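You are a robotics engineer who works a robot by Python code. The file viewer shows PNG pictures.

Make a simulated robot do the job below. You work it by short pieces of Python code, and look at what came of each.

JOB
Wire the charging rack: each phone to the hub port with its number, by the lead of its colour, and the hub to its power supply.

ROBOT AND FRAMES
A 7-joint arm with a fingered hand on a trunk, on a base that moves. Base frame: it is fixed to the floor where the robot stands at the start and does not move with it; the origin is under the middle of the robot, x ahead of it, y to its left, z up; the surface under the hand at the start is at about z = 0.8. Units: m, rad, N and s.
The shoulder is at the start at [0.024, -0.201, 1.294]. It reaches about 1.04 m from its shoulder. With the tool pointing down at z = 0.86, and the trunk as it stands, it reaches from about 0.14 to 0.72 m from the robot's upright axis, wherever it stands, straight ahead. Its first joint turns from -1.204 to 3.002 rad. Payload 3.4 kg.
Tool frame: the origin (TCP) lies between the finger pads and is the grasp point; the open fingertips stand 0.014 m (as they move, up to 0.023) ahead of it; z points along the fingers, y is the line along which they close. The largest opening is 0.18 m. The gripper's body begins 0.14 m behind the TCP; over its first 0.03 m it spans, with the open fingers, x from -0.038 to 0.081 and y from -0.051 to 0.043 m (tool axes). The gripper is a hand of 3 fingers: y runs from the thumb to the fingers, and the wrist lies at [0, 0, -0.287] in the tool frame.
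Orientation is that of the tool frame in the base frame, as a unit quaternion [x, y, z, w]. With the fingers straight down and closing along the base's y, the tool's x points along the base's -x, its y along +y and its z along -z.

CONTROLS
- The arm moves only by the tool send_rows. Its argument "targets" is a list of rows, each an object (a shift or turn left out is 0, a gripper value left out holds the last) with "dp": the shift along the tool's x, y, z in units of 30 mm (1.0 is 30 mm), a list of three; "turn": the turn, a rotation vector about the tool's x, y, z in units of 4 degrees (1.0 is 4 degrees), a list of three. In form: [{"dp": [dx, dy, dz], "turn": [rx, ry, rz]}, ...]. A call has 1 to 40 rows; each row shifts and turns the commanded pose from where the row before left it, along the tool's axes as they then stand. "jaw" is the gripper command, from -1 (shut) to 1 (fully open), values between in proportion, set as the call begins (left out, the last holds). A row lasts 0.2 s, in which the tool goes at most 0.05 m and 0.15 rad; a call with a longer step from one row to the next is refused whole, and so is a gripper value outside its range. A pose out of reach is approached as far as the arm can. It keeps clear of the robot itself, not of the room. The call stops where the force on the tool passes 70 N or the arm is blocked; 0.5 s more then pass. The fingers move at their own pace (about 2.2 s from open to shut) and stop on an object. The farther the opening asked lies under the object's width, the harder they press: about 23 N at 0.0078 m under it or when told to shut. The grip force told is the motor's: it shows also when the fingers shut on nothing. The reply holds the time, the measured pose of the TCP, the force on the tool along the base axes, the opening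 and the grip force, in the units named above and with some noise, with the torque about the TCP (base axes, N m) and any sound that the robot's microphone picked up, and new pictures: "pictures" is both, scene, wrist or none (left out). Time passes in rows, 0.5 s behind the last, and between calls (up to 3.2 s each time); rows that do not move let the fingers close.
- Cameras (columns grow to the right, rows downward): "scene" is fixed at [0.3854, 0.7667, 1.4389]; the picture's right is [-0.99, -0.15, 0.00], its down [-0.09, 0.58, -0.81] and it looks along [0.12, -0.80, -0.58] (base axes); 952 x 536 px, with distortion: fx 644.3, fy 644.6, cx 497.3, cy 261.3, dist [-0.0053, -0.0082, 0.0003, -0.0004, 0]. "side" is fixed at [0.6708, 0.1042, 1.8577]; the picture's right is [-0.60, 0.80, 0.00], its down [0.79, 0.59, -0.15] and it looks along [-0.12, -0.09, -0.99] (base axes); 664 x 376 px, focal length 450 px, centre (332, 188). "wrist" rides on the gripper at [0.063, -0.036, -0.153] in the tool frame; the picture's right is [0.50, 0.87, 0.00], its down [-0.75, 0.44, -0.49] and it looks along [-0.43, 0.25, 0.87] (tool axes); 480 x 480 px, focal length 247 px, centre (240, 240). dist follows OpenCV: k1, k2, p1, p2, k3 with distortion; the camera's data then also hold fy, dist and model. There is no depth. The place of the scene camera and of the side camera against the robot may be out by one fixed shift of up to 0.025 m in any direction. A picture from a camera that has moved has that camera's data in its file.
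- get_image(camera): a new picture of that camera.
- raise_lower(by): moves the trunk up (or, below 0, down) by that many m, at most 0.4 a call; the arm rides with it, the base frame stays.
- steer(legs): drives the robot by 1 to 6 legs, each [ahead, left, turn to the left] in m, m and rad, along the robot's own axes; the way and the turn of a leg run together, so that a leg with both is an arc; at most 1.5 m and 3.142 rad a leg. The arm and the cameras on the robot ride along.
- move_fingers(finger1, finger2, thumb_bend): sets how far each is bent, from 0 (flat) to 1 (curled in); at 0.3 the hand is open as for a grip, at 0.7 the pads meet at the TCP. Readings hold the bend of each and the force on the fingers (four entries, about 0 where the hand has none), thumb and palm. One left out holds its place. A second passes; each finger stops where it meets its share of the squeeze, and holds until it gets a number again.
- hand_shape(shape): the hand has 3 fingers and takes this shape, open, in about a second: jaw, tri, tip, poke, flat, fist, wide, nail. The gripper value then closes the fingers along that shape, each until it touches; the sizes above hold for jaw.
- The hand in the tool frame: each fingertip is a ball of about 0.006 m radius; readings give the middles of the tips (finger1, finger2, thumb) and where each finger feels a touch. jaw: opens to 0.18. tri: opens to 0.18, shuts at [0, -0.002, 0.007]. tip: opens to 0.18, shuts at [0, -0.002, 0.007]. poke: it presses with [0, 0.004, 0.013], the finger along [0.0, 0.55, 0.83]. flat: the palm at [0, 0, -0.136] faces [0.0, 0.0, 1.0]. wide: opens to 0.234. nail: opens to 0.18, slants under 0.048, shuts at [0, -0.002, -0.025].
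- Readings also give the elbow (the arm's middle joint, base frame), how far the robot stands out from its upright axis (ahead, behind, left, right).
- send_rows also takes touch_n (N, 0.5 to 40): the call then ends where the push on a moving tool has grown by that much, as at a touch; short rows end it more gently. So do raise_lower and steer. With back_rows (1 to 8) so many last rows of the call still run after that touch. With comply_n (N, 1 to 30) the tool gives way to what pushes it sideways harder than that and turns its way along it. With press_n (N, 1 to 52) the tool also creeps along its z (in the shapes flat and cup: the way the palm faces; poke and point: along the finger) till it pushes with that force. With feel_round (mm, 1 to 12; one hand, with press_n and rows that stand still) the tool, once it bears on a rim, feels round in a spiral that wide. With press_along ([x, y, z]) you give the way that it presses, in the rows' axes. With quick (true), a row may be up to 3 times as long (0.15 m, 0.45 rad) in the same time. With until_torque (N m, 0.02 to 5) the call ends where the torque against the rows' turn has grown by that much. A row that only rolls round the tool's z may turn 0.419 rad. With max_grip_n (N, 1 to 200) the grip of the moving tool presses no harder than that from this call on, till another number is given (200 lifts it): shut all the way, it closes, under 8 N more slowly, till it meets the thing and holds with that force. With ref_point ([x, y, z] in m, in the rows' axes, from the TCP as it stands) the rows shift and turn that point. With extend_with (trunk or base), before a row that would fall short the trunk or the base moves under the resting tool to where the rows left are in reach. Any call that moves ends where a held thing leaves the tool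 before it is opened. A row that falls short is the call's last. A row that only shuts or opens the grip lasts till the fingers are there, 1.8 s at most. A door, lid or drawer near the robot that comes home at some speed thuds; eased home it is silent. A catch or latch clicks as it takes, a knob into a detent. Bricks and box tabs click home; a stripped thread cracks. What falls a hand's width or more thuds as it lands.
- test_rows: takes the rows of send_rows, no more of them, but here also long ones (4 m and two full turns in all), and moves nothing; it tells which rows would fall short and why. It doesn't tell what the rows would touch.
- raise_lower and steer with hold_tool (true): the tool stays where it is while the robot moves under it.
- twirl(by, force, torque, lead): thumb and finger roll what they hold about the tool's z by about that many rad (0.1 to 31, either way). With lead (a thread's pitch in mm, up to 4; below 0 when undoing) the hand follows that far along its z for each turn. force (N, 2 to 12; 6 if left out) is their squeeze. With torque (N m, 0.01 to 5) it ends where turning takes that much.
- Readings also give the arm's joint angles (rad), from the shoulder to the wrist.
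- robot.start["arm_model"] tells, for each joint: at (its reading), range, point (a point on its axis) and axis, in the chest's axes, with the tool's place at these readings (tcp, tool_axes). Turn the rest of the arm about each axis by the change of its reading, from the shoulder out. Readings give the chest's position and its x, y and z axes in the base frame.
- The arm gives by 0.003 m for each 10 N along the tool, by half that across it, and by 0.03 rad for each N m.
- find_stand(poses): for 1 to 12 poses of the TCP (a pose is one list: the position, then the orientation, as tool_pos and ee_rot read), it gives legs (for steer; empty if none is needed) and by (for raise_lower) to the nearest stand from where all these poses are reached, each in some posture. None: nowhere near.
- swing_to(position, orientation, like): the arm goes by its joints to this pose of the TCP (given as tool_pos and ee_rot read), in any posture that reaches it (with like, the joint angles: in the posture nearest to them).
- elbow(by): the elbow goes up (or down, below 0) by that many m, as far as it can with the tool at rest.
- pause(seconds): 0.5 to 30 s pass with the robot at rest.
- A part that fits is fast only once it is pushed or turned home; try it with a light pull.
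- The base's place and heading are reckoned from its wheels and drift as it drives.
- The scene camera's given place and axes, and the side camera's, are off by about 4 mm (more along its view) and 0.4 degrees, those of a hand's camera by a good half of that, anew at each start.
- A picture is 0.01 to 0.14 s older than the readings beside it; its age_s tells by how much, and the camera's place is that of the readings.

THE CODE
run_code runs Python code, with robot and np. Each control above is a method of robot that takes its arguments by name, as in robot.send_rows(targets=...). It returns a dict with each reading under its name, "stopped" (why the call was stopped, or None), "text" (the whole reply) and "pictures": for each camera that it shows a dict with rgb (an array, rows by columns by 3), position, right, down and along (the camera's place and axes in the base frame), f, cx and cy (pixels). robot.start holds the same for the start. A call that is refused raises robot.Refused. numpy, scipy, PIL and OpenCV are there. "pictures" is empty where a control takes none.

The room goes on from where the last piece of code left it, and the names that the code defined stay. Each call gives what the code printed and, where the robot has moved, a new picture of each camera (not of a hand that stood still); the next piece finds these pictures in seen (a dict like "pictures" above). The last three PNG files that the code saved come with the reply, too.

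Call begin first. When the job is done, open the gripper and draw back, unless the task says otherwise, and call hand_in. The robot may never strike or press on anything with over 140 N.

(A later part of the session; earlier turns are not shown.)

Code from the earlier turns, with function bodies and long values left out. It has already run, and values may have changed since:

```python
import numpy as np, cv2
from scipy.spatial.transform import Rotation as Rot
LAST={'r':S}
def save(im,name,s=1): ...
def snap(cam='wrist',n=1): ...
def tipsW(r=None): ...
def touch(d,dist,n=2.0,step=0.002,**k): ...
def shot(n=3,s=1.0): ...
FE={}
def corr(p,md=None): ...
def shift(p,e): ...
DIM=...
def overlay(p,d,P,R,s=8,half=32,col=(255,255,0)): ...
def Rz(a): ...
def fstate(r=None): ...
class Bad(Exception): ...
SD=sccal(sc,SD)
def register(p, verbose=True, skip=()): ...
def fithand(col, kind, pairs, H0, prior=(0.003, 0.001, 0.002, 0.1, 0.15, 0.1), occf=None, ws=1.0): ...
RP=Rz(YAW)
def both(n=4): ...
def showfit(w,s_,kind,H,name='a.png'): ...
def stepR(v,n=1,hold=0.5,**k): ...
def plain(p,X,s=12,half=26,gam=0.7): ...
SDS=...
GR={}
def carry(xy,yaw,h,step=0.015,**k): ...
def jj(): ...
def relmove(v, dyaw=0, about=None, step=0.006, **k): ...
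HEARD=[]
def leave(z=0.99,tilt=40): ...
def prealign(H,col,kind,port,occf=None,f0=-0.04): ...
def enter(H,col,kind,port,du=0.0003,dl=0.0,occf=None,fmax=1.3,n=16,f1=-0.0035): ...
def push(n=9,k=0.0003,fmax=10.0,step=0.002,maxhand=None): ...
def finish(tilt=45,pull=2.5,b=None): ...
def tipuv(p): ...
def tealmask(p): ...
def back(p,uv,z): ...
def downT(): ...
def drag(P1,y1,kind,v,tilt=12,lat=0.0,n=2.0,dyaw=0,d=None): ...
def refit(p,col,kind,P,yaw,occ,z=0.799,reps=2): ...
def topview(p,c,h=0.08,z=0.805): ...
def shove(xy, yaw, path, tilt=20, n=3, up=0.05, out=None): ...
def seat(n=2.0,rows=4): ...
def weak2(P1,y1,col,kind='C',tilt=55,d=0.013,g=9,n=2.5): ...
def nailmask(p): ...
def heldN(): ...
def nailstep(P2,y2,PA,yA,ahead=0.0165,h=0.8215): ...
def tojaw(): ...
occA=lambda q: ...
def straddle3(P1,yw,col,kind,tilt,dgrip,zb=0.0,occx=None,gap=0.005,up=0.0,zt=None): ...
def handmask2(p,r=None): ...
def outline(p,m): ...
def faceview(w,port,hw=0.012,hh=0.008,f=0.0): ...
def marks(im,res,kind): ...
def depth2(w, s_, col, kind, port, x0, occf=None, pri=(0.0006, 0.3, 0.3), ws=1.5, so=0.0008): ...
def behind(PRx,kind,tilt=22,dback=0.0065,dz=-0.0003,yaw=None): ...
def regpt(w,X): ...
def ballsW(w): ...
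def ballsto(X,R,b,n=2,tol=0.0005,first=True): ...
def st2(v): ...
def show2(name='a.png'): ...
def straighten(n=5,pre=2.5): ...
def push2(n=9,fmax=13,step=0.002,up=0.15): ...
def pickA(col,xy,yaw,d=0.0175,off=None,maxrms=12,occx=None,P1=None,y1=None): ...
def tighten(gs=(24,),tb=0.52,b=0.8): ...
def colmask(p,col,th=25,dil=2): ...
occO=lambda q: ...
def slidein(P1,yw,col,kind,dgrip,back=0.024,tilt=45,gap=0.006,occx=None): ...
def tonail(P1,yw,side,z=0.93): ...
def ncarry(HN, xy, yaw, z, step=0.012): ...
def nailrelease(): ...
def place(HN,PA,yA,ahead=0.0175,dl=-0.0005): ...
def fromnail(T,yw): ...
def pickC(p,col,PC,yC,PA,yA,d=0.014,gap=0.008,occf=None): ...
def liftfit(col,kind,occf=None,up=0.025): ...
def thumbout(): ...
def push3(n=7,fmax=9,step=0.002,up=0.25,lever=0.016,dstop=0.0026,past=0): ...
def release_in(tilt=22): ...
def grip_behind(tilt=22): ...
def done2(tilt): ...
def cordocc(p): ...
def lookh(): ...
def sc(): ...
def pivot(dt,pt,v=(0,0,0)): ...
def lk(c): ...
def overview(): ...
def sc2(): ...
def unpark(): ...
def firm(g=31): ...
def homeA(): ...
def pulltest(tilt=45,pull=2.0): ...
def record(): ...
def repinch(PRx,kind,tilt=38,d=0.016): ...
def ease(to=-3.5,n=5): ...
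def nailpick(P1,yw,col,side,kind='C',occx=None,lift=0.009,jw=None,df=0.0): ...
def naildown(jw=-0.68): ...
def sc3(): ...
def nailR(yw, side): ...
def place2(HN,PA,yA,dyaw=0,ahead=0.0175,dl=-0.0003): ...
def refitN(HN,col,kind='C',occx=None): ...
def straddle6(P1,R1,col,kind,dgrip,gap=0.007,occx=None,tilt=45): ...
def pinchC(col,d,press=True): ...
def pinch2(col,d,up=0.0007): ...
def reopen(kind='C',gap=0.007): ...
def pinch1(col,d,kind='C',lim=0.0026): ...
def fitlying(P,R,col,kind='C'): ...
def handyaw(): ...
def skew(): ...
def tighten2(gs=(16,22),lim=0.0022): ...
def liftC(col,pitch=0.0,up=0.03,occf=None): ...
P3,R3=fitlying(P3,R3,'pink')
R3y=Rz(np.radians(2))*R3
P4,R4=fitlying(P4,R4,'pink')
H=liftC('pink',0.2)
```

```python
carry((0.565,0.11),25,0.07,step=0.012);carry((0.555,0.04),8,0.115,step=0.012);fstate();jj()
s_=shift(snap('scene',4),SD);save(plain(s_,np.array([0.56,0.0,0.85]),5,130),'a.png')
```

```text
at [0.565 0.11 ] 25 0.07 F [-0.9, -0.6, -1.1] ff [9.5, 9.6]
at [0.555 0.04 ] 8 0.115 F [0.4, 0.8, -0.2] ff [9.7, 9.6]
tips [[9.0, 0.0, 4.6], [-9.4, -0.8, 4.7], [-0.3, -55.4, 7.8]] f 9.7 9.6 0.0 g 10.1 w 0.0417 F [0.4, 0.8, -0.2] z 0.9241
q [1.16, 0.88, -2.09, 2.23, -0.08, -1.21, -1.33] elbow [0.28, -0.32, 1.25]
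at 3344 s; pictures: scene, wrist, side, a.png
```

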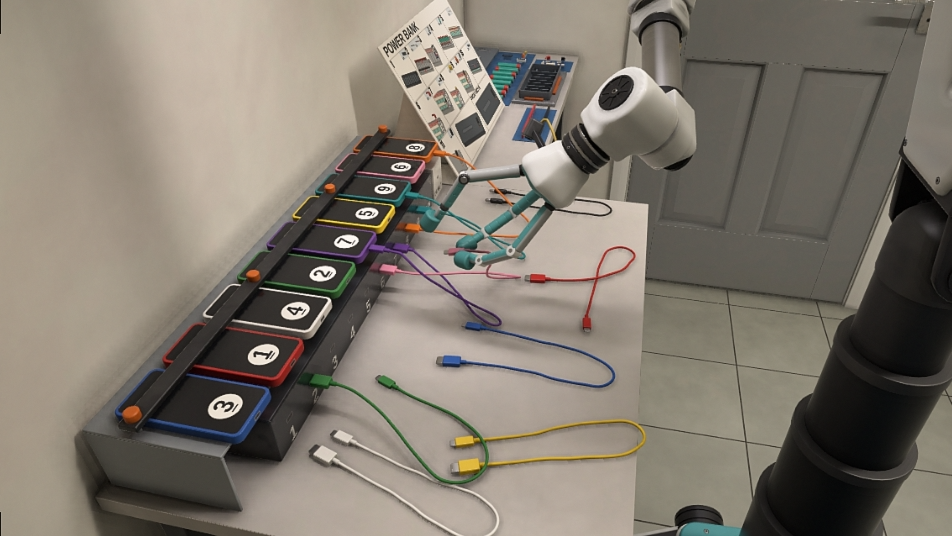

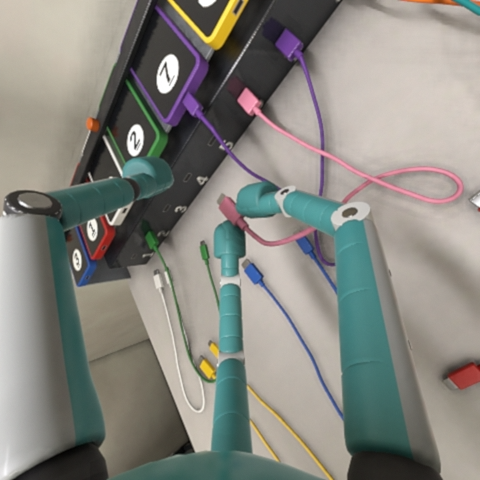

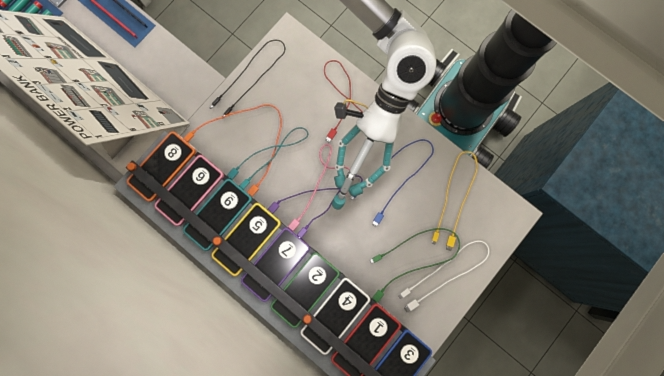

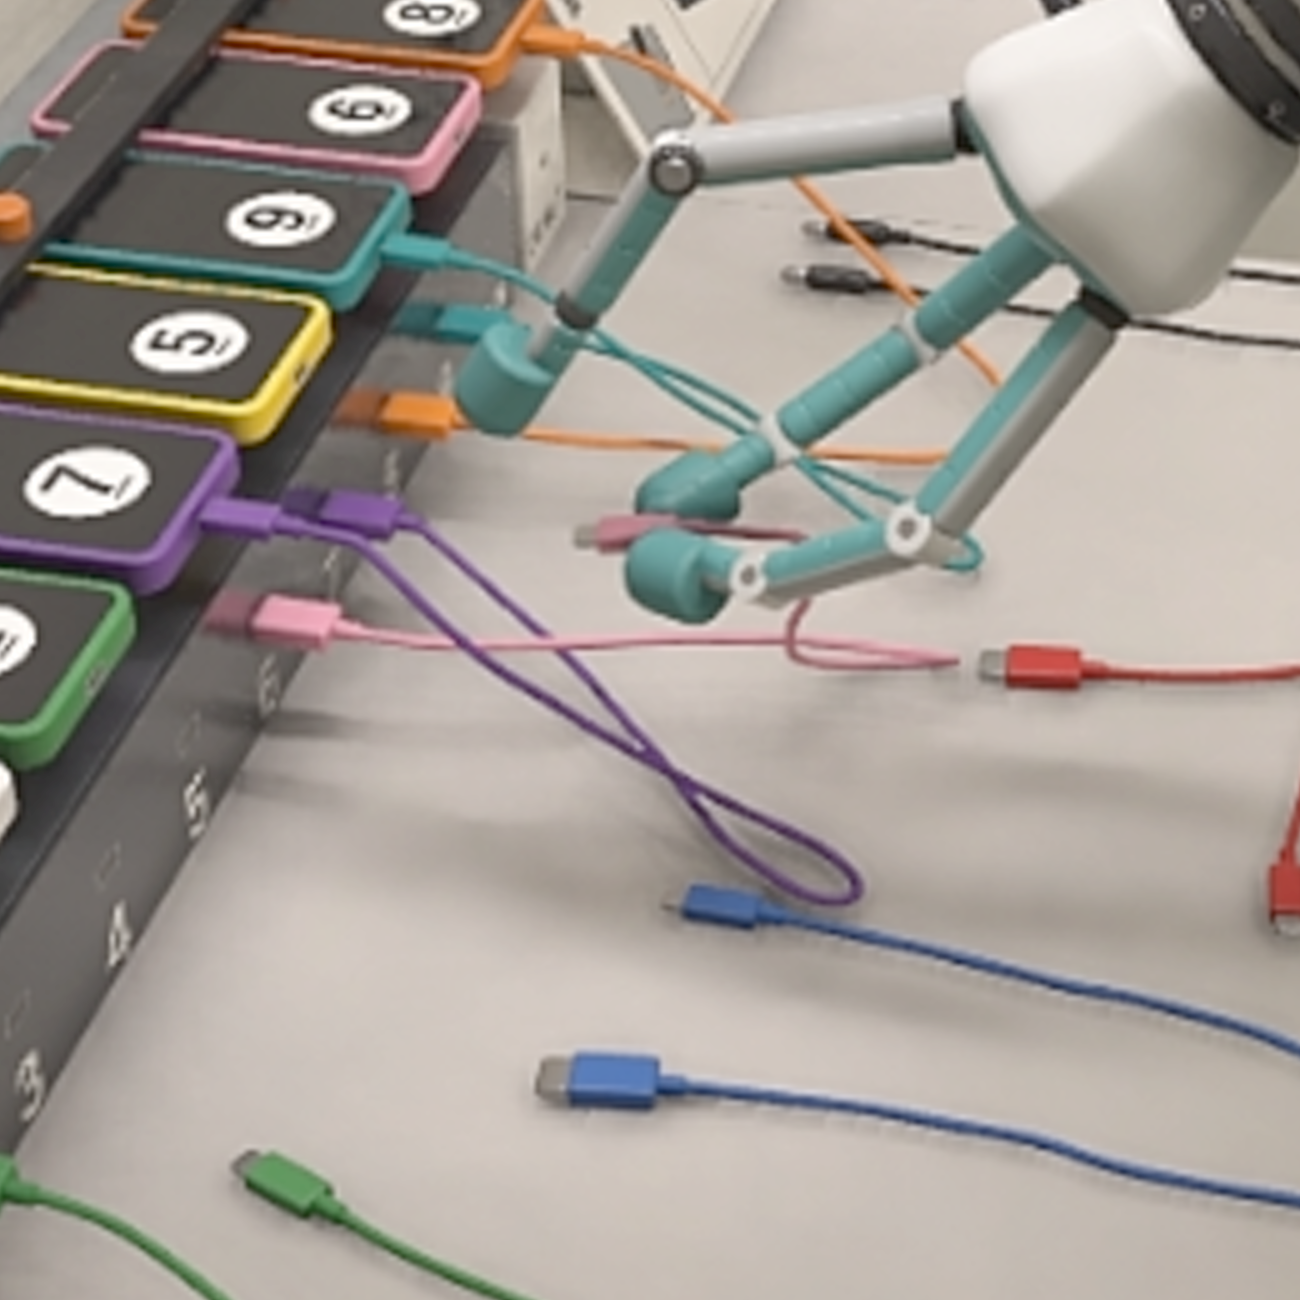

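```python
carry((0.555,-0.06),0,0.125,step=0.012);carry((0.565,-0.14),-5,0.125,step=0.01);fstate();jj()
s_=shift(snap('scene',4),SD);save(plain(s_,np.array([0.56,-0.08,0.85]),5,130),'a.png')
```

```text
at [ 0.555 -0.06 ] 0 0.125 F [-1.2, -0.2, 0.2] ff [9.7, 9.8]
at [ 0.565 -0.14 ] -5 0.125 F [-0.2, -0.3, 0.3] ff [9.8, 10.0]
tips [[9.0, 0.0, 4.6], [-9.4, -0.8, 4.7], [-0.3, -55.4, 7.8]] f 9.8 10.0 0.0 g 9.7 w 0.0418 F [-0.2, -0.3, 0.3] z 0.9359
q [1.2, 1.23, -2.09, 2.22, -0.07, -1.03, -1.3] elbow [0.19, -0.4, 1.3]
at 3349 s; pictures: scene, wrist, side, a.png
```

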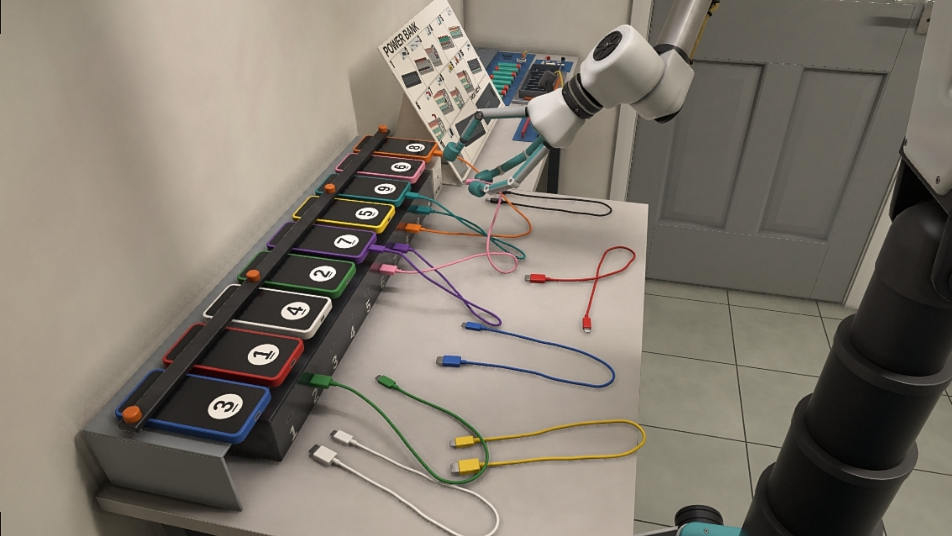

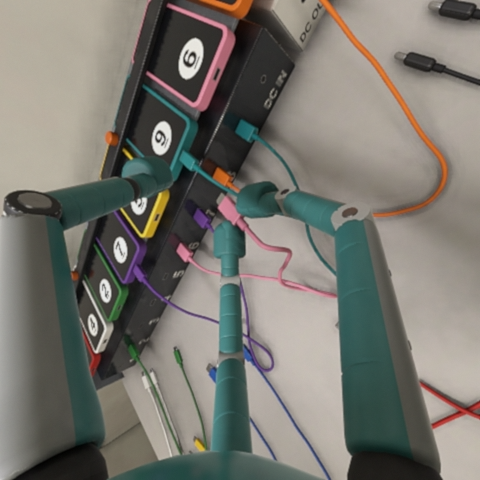

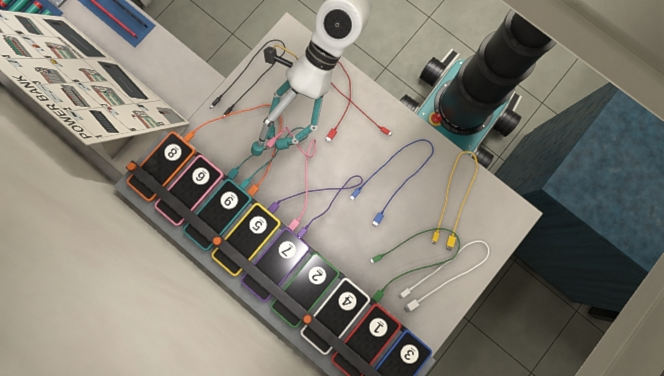

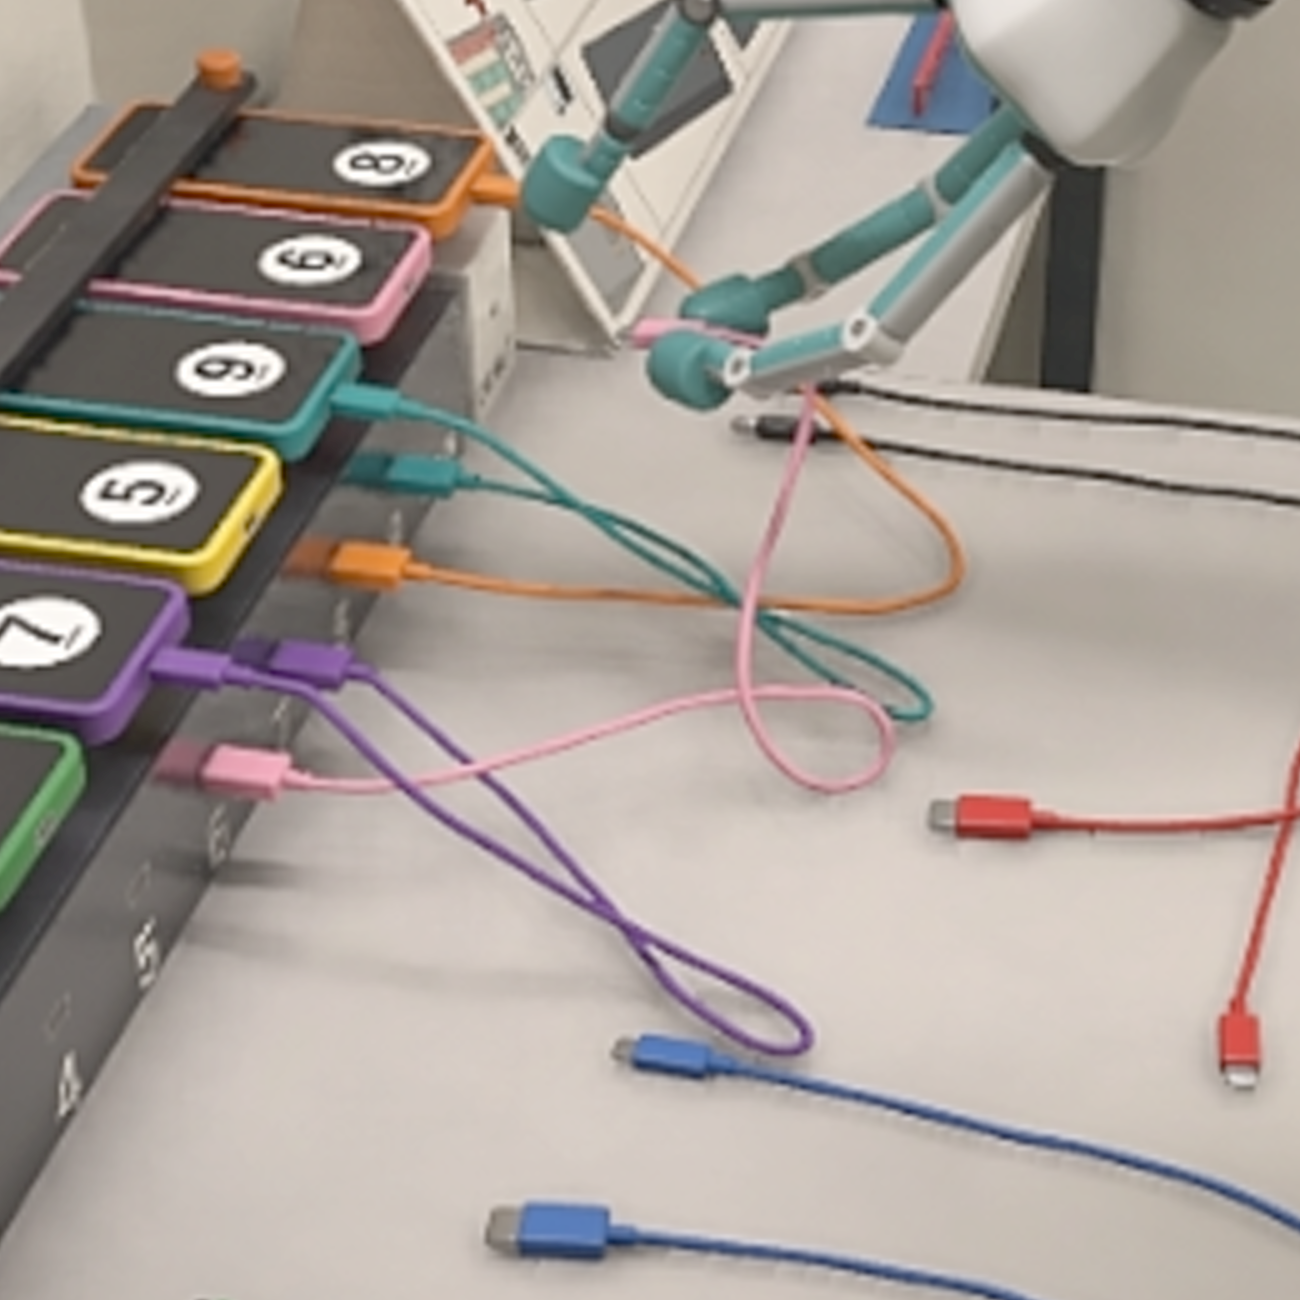

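```python
carry((0.585,-0.205),-3,0.11,step=0.008);thumbout();fstate();jj()
s_=shift(snap('scene',4),SD);save(plain(s_,np.array([0.58,-0.12,0.85]),5,130),'a.png')
```

```text
at [ 0.585 -0.205] -3 0.11 F [-0.1, 0.1, -0.1] ff [9.9, 9.9]
tips [[9.0, 0.0, 4.6], [-9.4, -0.8, 4.7], [0.3, -137.9, -15.2]] f 9.8 9.8 0.0 g 9.7 w 0.1253 F [0.01, -0.07, -0.06] z 0.9207
q [1.19, 1.32, -2.06, 2.08, -0.1, -0.78, -1.34] elbow [0.16, -0.41, 1.31]
at 3357 s; pictures: scene, wrist, side, a.png
```

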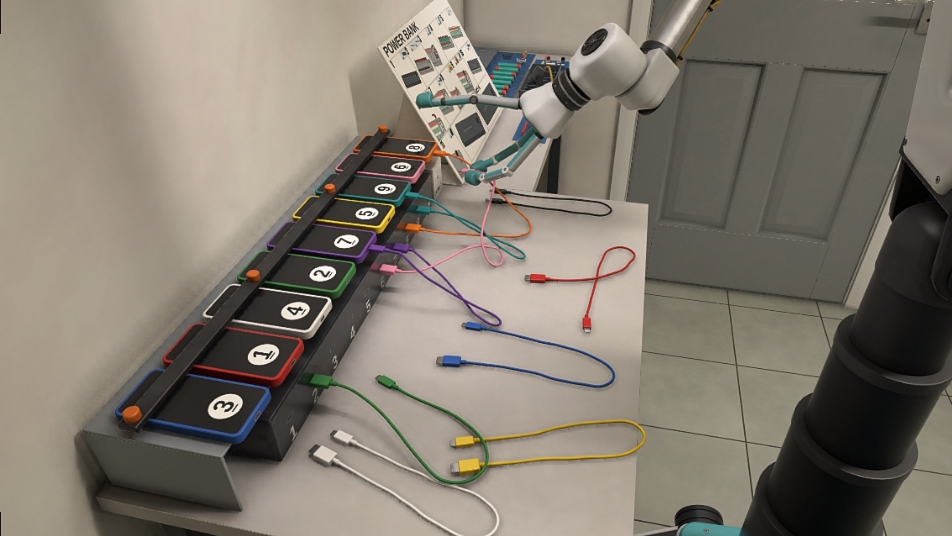

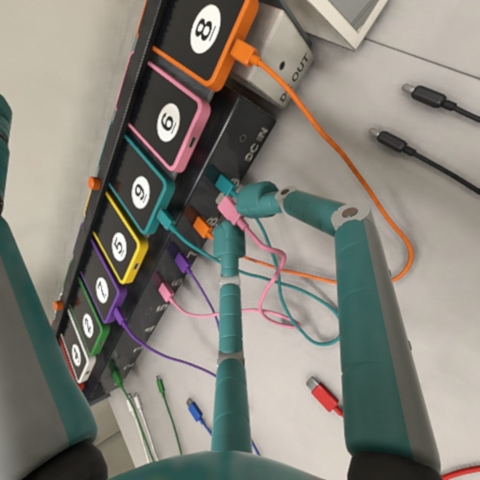

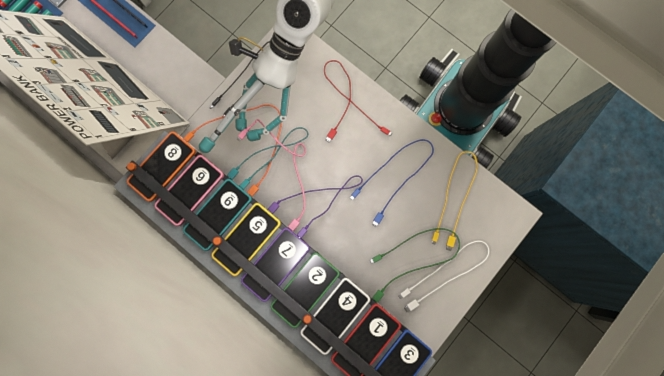

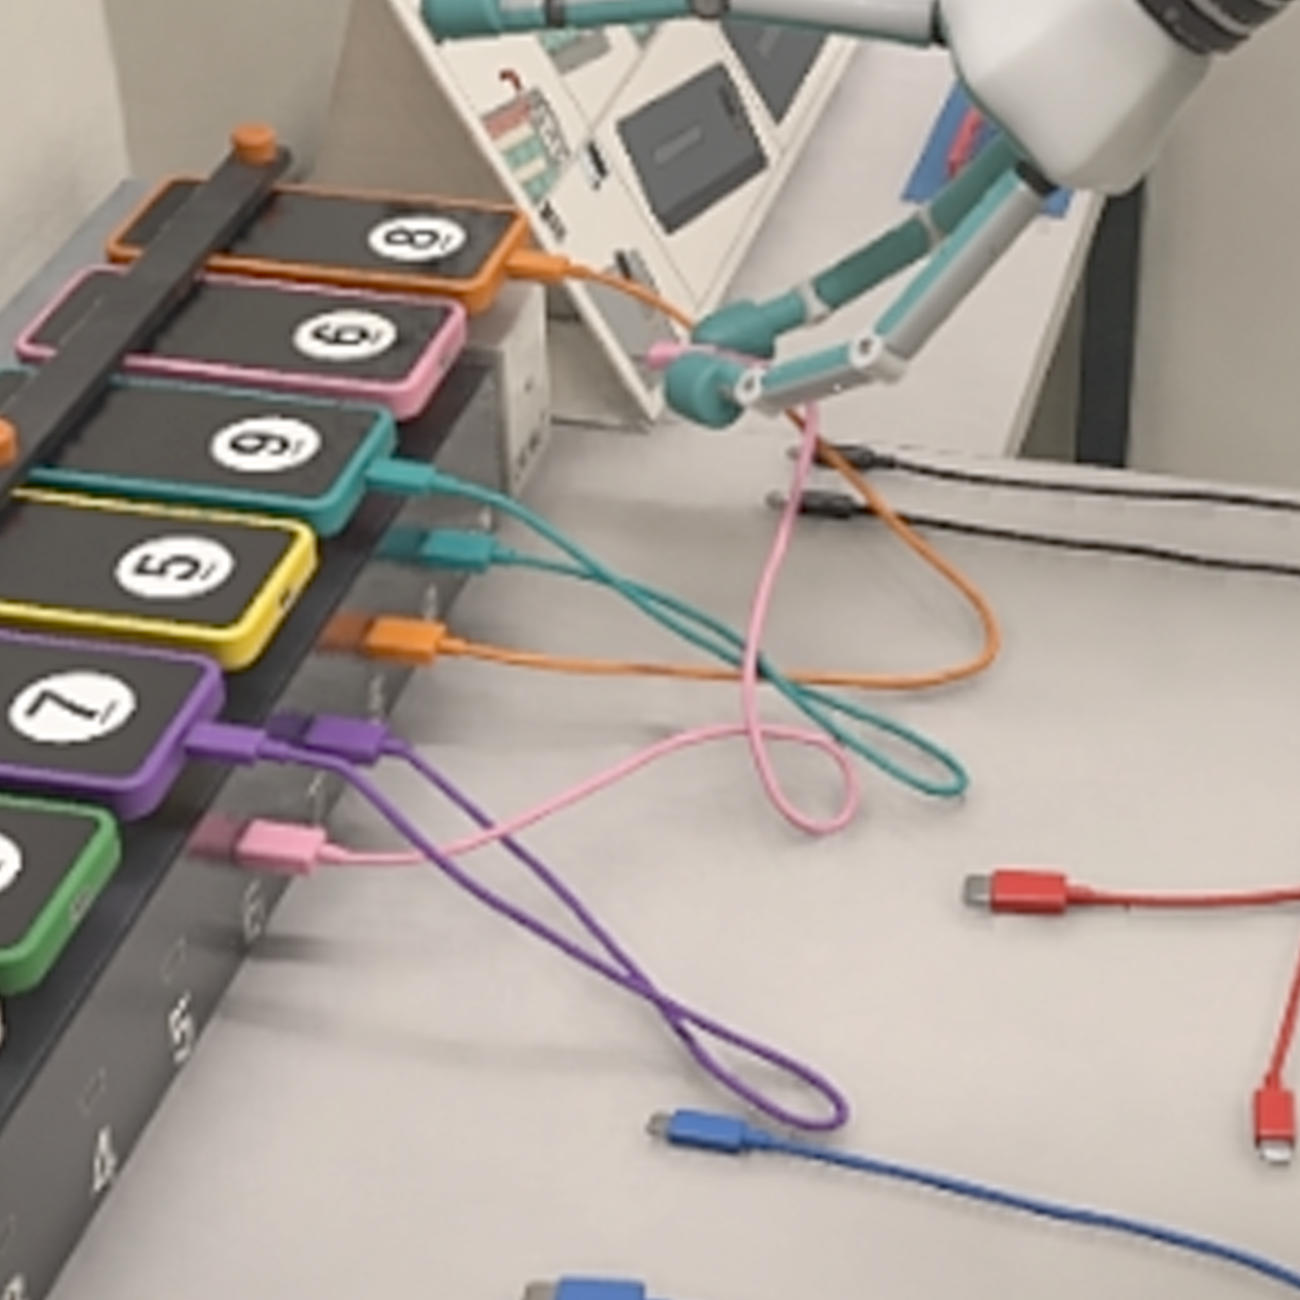

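```python
w,s_=both();H=fithand('pink','C',[(w,s_)],H,prior=(0.002,0.001,0.002,0.1,0.1,0.1));showfit(w,s_,'C',H)
H,w=prealign(H,'pink','C','ppink');fstate();print(handyaw())
```

```text
reg ['dcin', 'dcout', 'Lteal', 'ppink', 'Lpink', 'Lorange'] shift mm [-0.1  1.   0.3] res px 0.22
in hand: d(f,l,u) mm [1.3 0.5 0.8] roll,pitch,yaw [ 2.9 -6.7 -1.7] +- [0.29 0.22 0.27] [2.5 1.1 0.8] rms 6.5
q [1.18, 1.28, -2.05, 1.95, -0.12, -0.68, -1.35] elbow [0.17, -0.4, 1.31]
reg ['dcin', 'dcout', 'Lteal', 'ppink', 'Lpink', 'Lorange'] shift mm [-0.8  0.5  0.6] res px 0.13
in hand: d(f,l,u) mm [-0.1 -0.7  0.3] roll,pitch,yaw [ 0.9 -0.5 -1.2] +- [0.32 0.22 0.39] [2.3 1.1 0.6] rms 6.4
nose to ppink (f,l,u) mm [-40.82  -1.3    2.28] roll,pitch,yaw [ 0.8 -0.7 -1.3]
aligned [-10.97  -0.29   0.25]
reg ['dcout', 'pyellow', 'Lteal', 'ppink', 'Lpink', 'Lorange'] shift mm [-0.3  1.3  0.5] res px 0.11
in hand: d(f,l,u) mm [-0.5 -0.2  0.3] roll,pitch,yaw [ 2.5  1.6 -0.2] +- [0.25 0.24 0.39] [2.3 0.9 0.6] rms 6.0
nose to ppink (f,l,u) mm [-11.43  -0.37   0.43] roll,pitch,yaw [ 2.5  1.6 -0.2]
tips [[10.2, 1.2, 5.2], [-9.2, -1.9, 4.1], [0.3, -137.9, -15.2]] f 9.7 9.8 0.1 g 9.4 w 0.1254 F [-0.04, 0.22, -0.17] z 0.9034
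[ 0.5  0.  -2.2]
at 3374 s; pictures: scene, wrist, side, a.png, b.png
```

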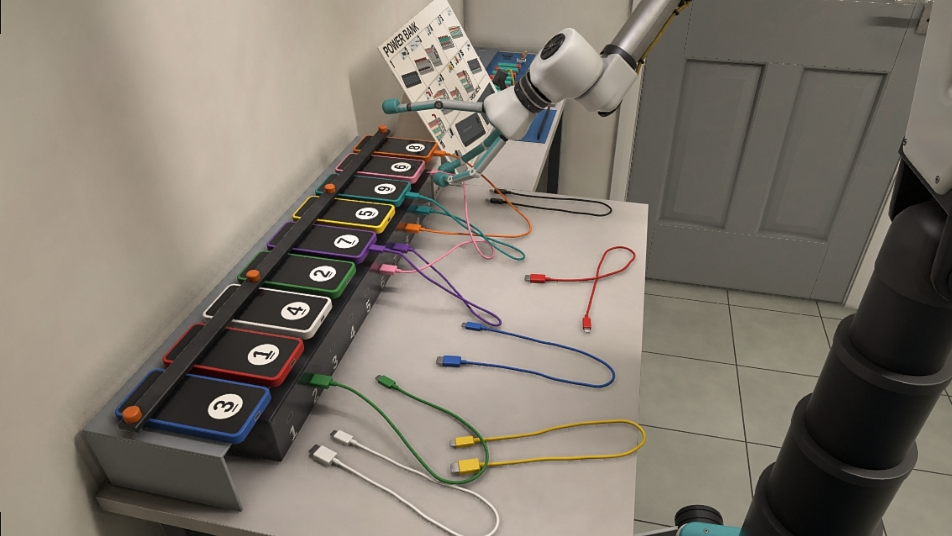

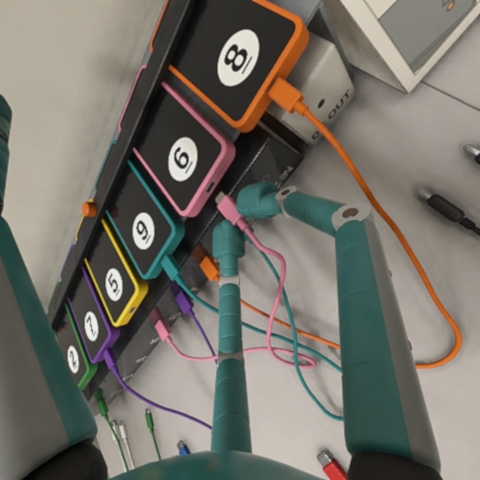

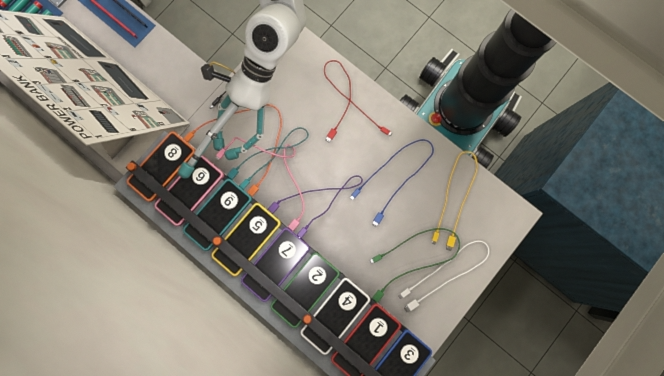

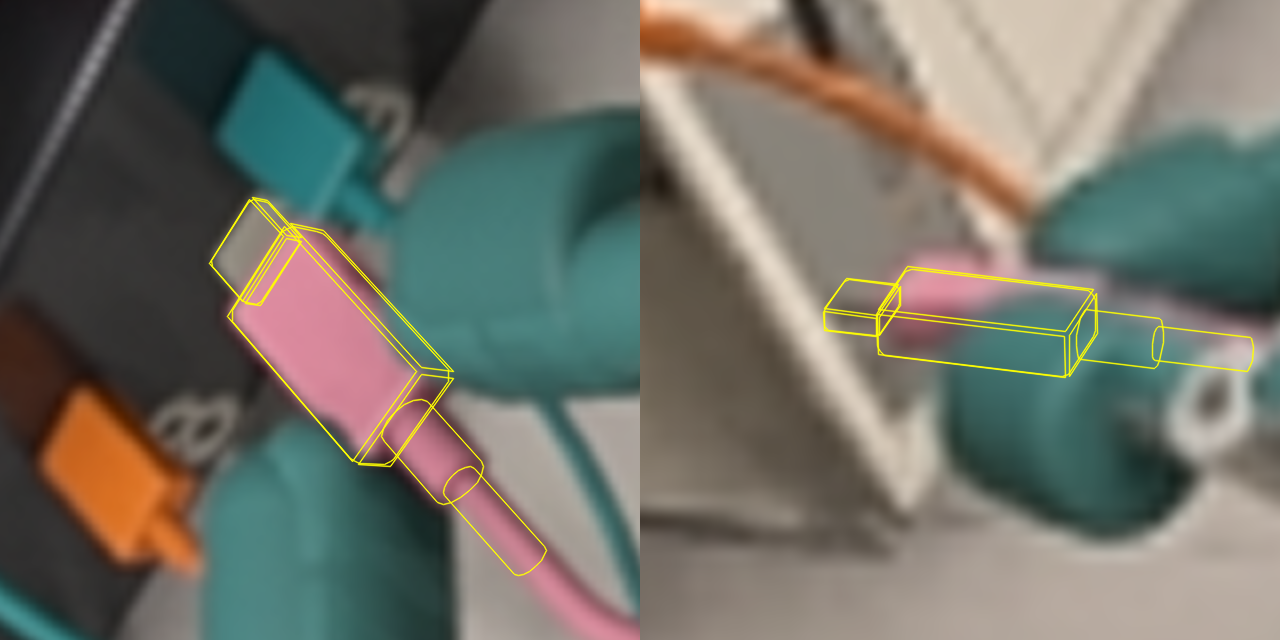

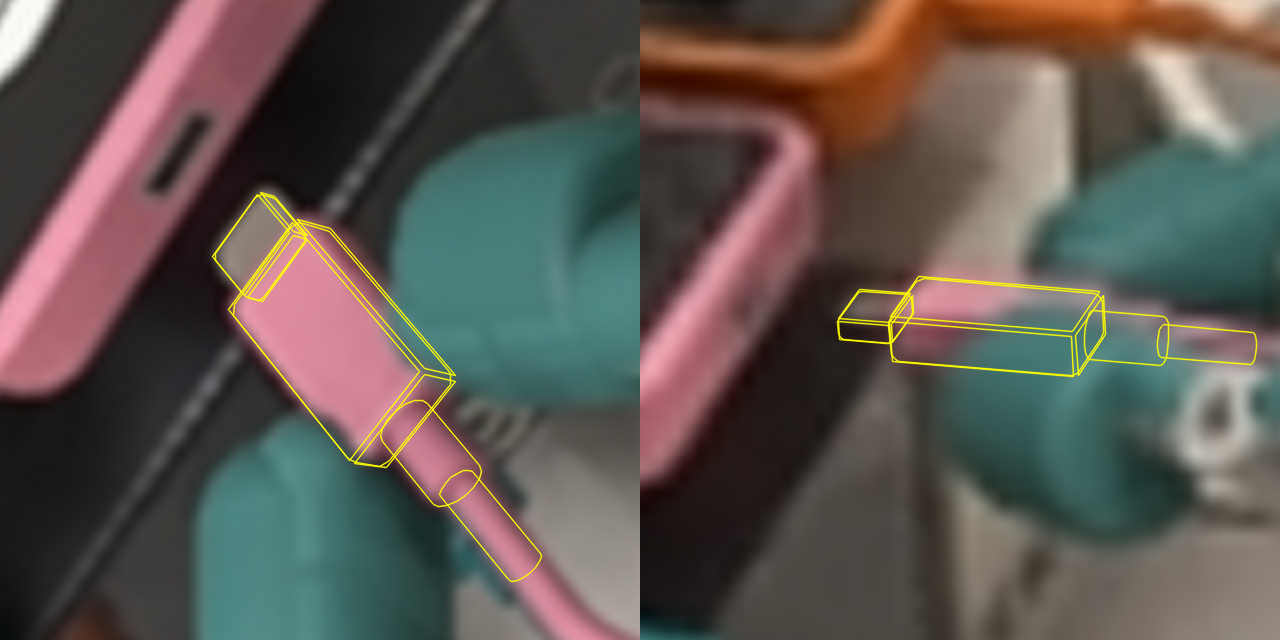

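```python
o0,x,F=enter(H,'pink','C','ppink',du=0.0);fstate()
```

```text
aligned [-3.28  0.22  0.16]
   [-2.1 -0.3 -0.2] [ 0.   0.4 -0.2]
   [-2.1 -0.4 -0.3] [ 0.2  0.2 -0.3]
   [-1.3 -0.4 -1. ] [ 0.1  0.1 -0.2]
   [-0.9  0.3 -0.2] [ 0.4  0.3 -0.2]
   [-0.3  0.1  0.5] [ 0.   0.3 -0.2]
   [ 0.5  0.1 -0.2] [ 0.5  0.4 -0.5]
   [ 2.5 -0.7  0.1] [ 0.4  0.8 -0.2]
   [3.2 0.3 0.4] [ 0.   0.6 -0.3]
   [ 4.   0.3 -0.3] [-0.3  0.4 -0.3]
   [ 5.8  0.1 -0.5] [0.2 0.4 0.3]
hand [ 5.6  0.1 -0.5] depth -6.8 side -0.1 pitch -1 yaw 2 rms 9 F [ 0.1  0.3 -0.2] ff [0.0, 0.1]  
tips [[-15.9, -1.0, -6.6], [23.4, -13.5, -13.7], [0.3, -137.9, -15.2]] f 0.0 0.1 0.0 g 0.1 w 0.123 F [-0.1, 0.02, -0.22] z 0.9009
at 3398 s; pictures: scene, wrist, side, a.png
```

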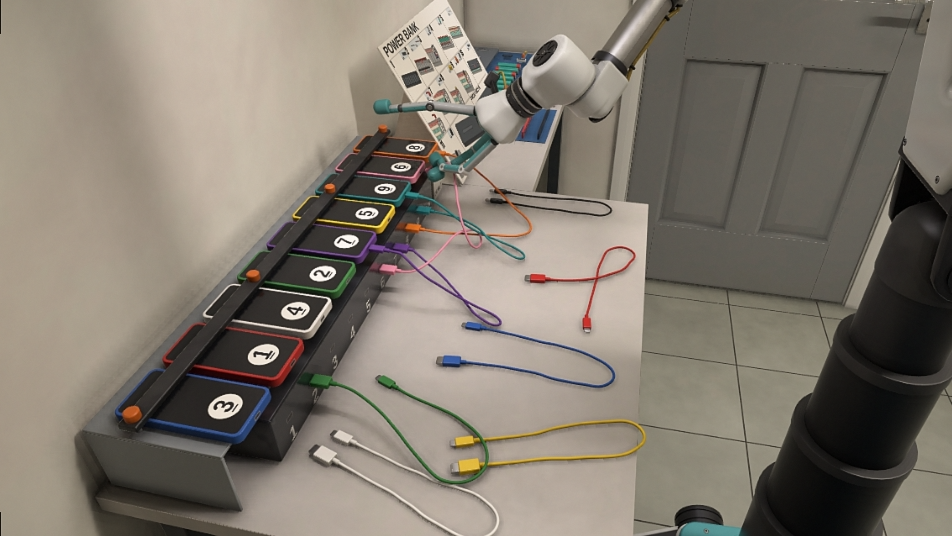

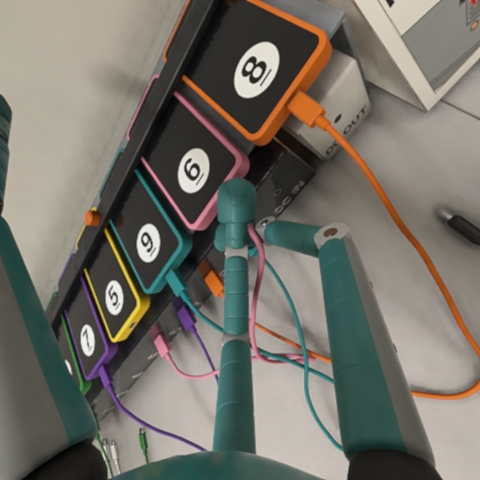

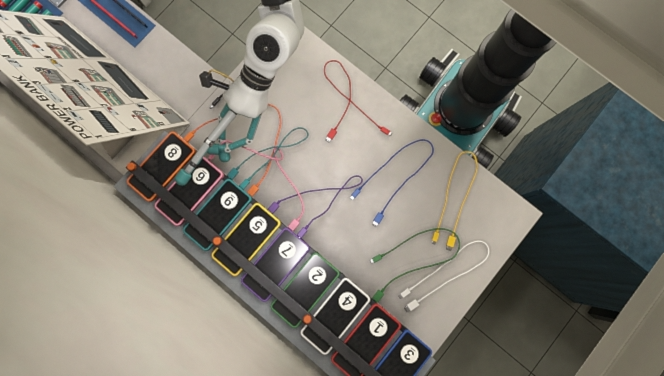

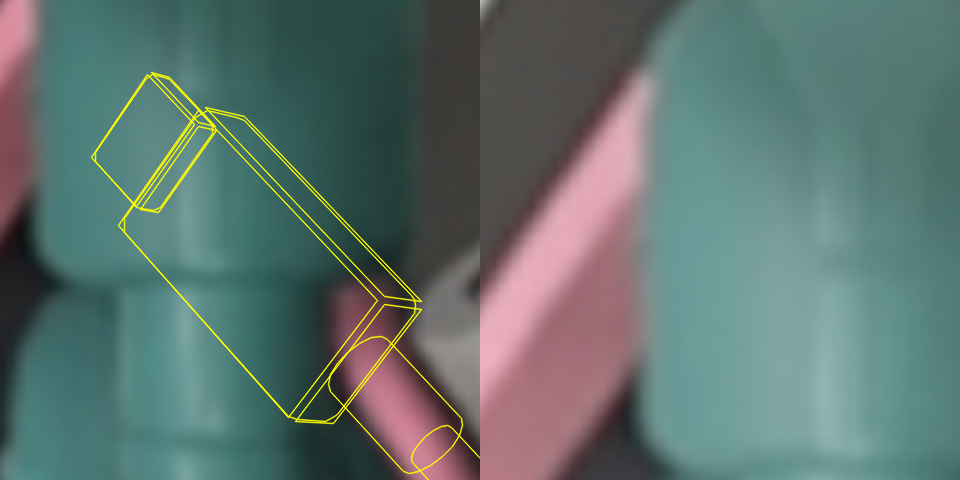

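```python
w=corr(shot(3,0.5));s_=shift(snap('scene',6),SD);sd=shift(snap('side',6),SDS);c=FE['ppink']+RP.apply([-0.025,0,0])
save(np.hstack([plain(w,c,6,55),plain(s_,c,16,21),plain(sd,c,16,21)]),'a.png');print(HEARD[-3:],LAST['r'].get('touch'));print(tipsW().round(4),FE['ppink'])
```

```text
Traceback (most recent call last):
  File "code317", line 2, in <module>
    save(np.hstack([plain(w,c,6,55),plain(s_,c,16,21),plain(sd,c,16,21)]),'a.png');print(HEARD[-3:],LAST['r'].get('touch'));print(tipsW().round(4),FE['ppink'])
         ~~~~~~~~~^^^^^^^^^^^^^^^^^^^^^^^^^^^^^^^^^^^^^^^^^^^^^^^^^^^^^^^
ValueError: all the input array dimensions except for the concatenation axis must match exactly, but along dimension 0, the array at index 0 has size 660 and the array at index 1 has size 672
at 3398 s; pictures: scene, wrist, side
```

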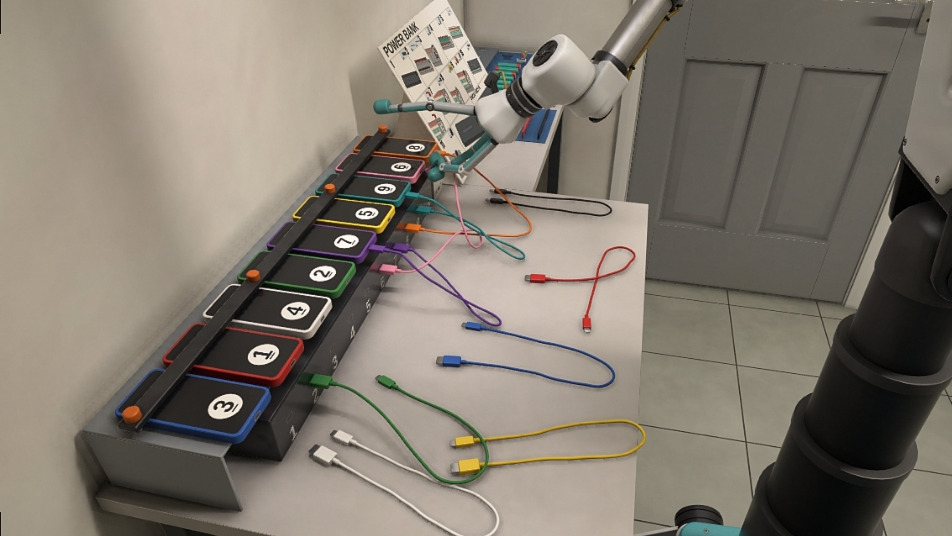

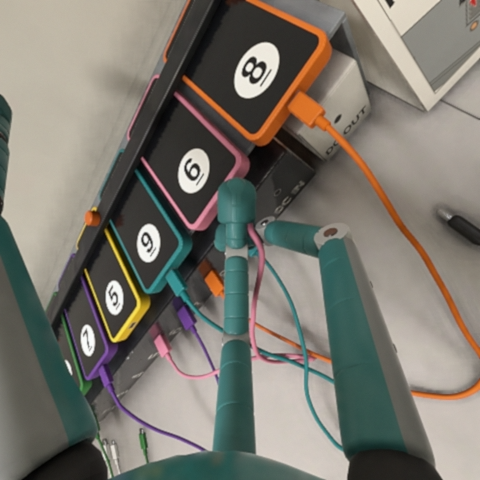

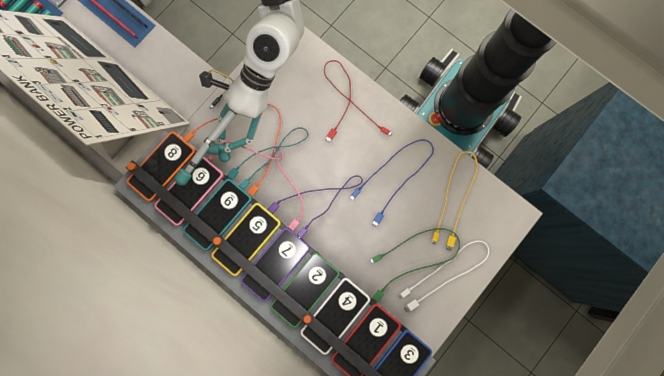

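```python
save(np.hstack([plain(w,c,8,40),plain(s_,c,16,20),plain(sd,c,20,16)]),'a.png');print(HEARD[-3:],LAST['r'].get('touch'));print(tipsW().round(4),FE['ppink']);print((RP.inv().apply(tipsW()-FE['ppink'])*1000).round(1));print(LAST['r']['text'])
```

```text
[(2600.2, 'snap'), (2722.3, 'snap'), (2853.7, 'snap')] None
[[ 0.6461 -0.2046  0.9051]
 [ 0.65   -0.2426  0.9221]
 [ 0.7344 -0.2114  1.0111]] [ 0.6732 -0.2205  0.897 ]
[[-27.9  14.4   8.1]
 [-21.9 -23.4  25.1]
 [ 60.6  12.5 114.1]]
t: 3398.2
tool_pos: [0.6504, -0.2208, 0.9011]
ee_rot: [0.664, -0.635, 0.303, -0.254]
force: [0.7, 0.6, -0.4]
mean force: [0.34, 0.25, 0.51]
moment: [0.05, -0.04, 0.0]
grip_width: 0.123
grasp_force: 0.1
shape: fingers
bend: [0.77, 0.82, 0.02]
finger forces: [0.1, 0.0, 0.1, 0.0, 0.0, 0.0]
fingertips: [[-0.0159, -0.001, -0.0066], [0.0234, -0.0135, -0.0137], [0.0003, -0.1379, -0.0152]]
joint angles: [1.239, 1.183, -2.077, 1.831, -0.068, -0.667, -1.398]
elbow: [0.2019, -0.3896, 1.3033]
trunk travel left (down, up): [-0.478, 0.064]
robot x, y, heading: [0.0227, 0.1575, 0.001]
stands out: [0.716, 0.273, 0.252, 0.633]
chest position: [0.0285, 0.149, 1.3726]
chest axes: [[1.0, 0.0004, -0.0043], [-0.0004, 1.0, 0.0056], [0.0043, -0.0056, 1.0]]
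at 3398 s; pictures: a.png
```

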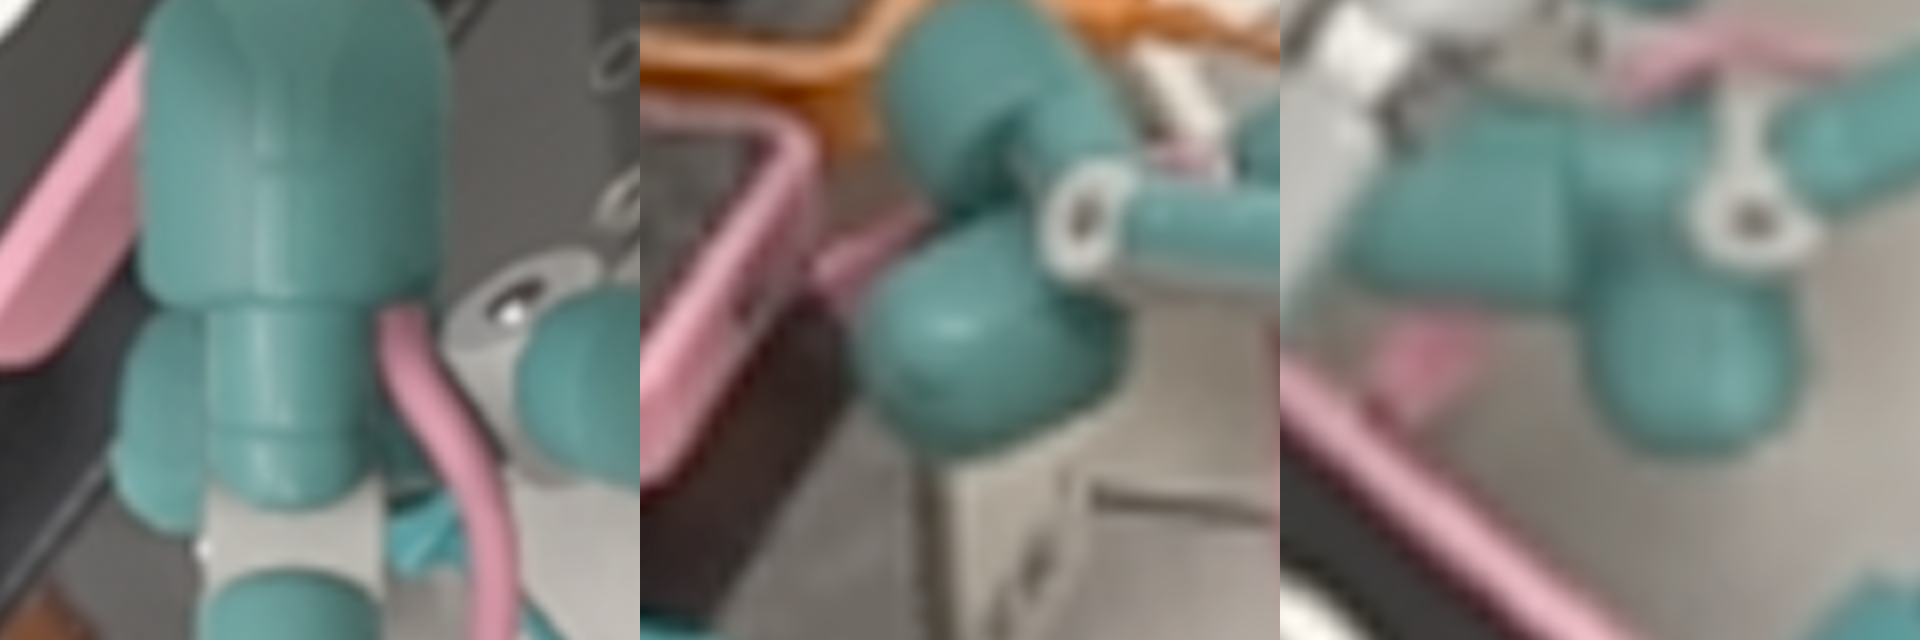

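```python
w=register(w,False)
def guess(nose,pitch,yaw,roll=0):
    R=RP*Rot.from_euler('ZYX',[yaw,pitch,roll],degrees=True);P=FE['ppink']+RP.apply(np.array(nose)/1000)-R.apply([0.0062,0,0]);return P,R
Pg,Rg=guess([0,0,0],25,0)
save(np.vstack([np.hstack([overlay(w,DIM['C'],Pg,Rg,8,40),overlay(s_,DIM['C'],Pg,Rg,20,16),overlay(sd,DIM['C'],Pg,Rg,20,16)]),np.hstack([plain(w,Pg,8,40),plain(s_,Pg,20,16),plain(sd,Pg,20,16)])]),'a.png')
```

```text
at 3398 s; pictures: a.png
```

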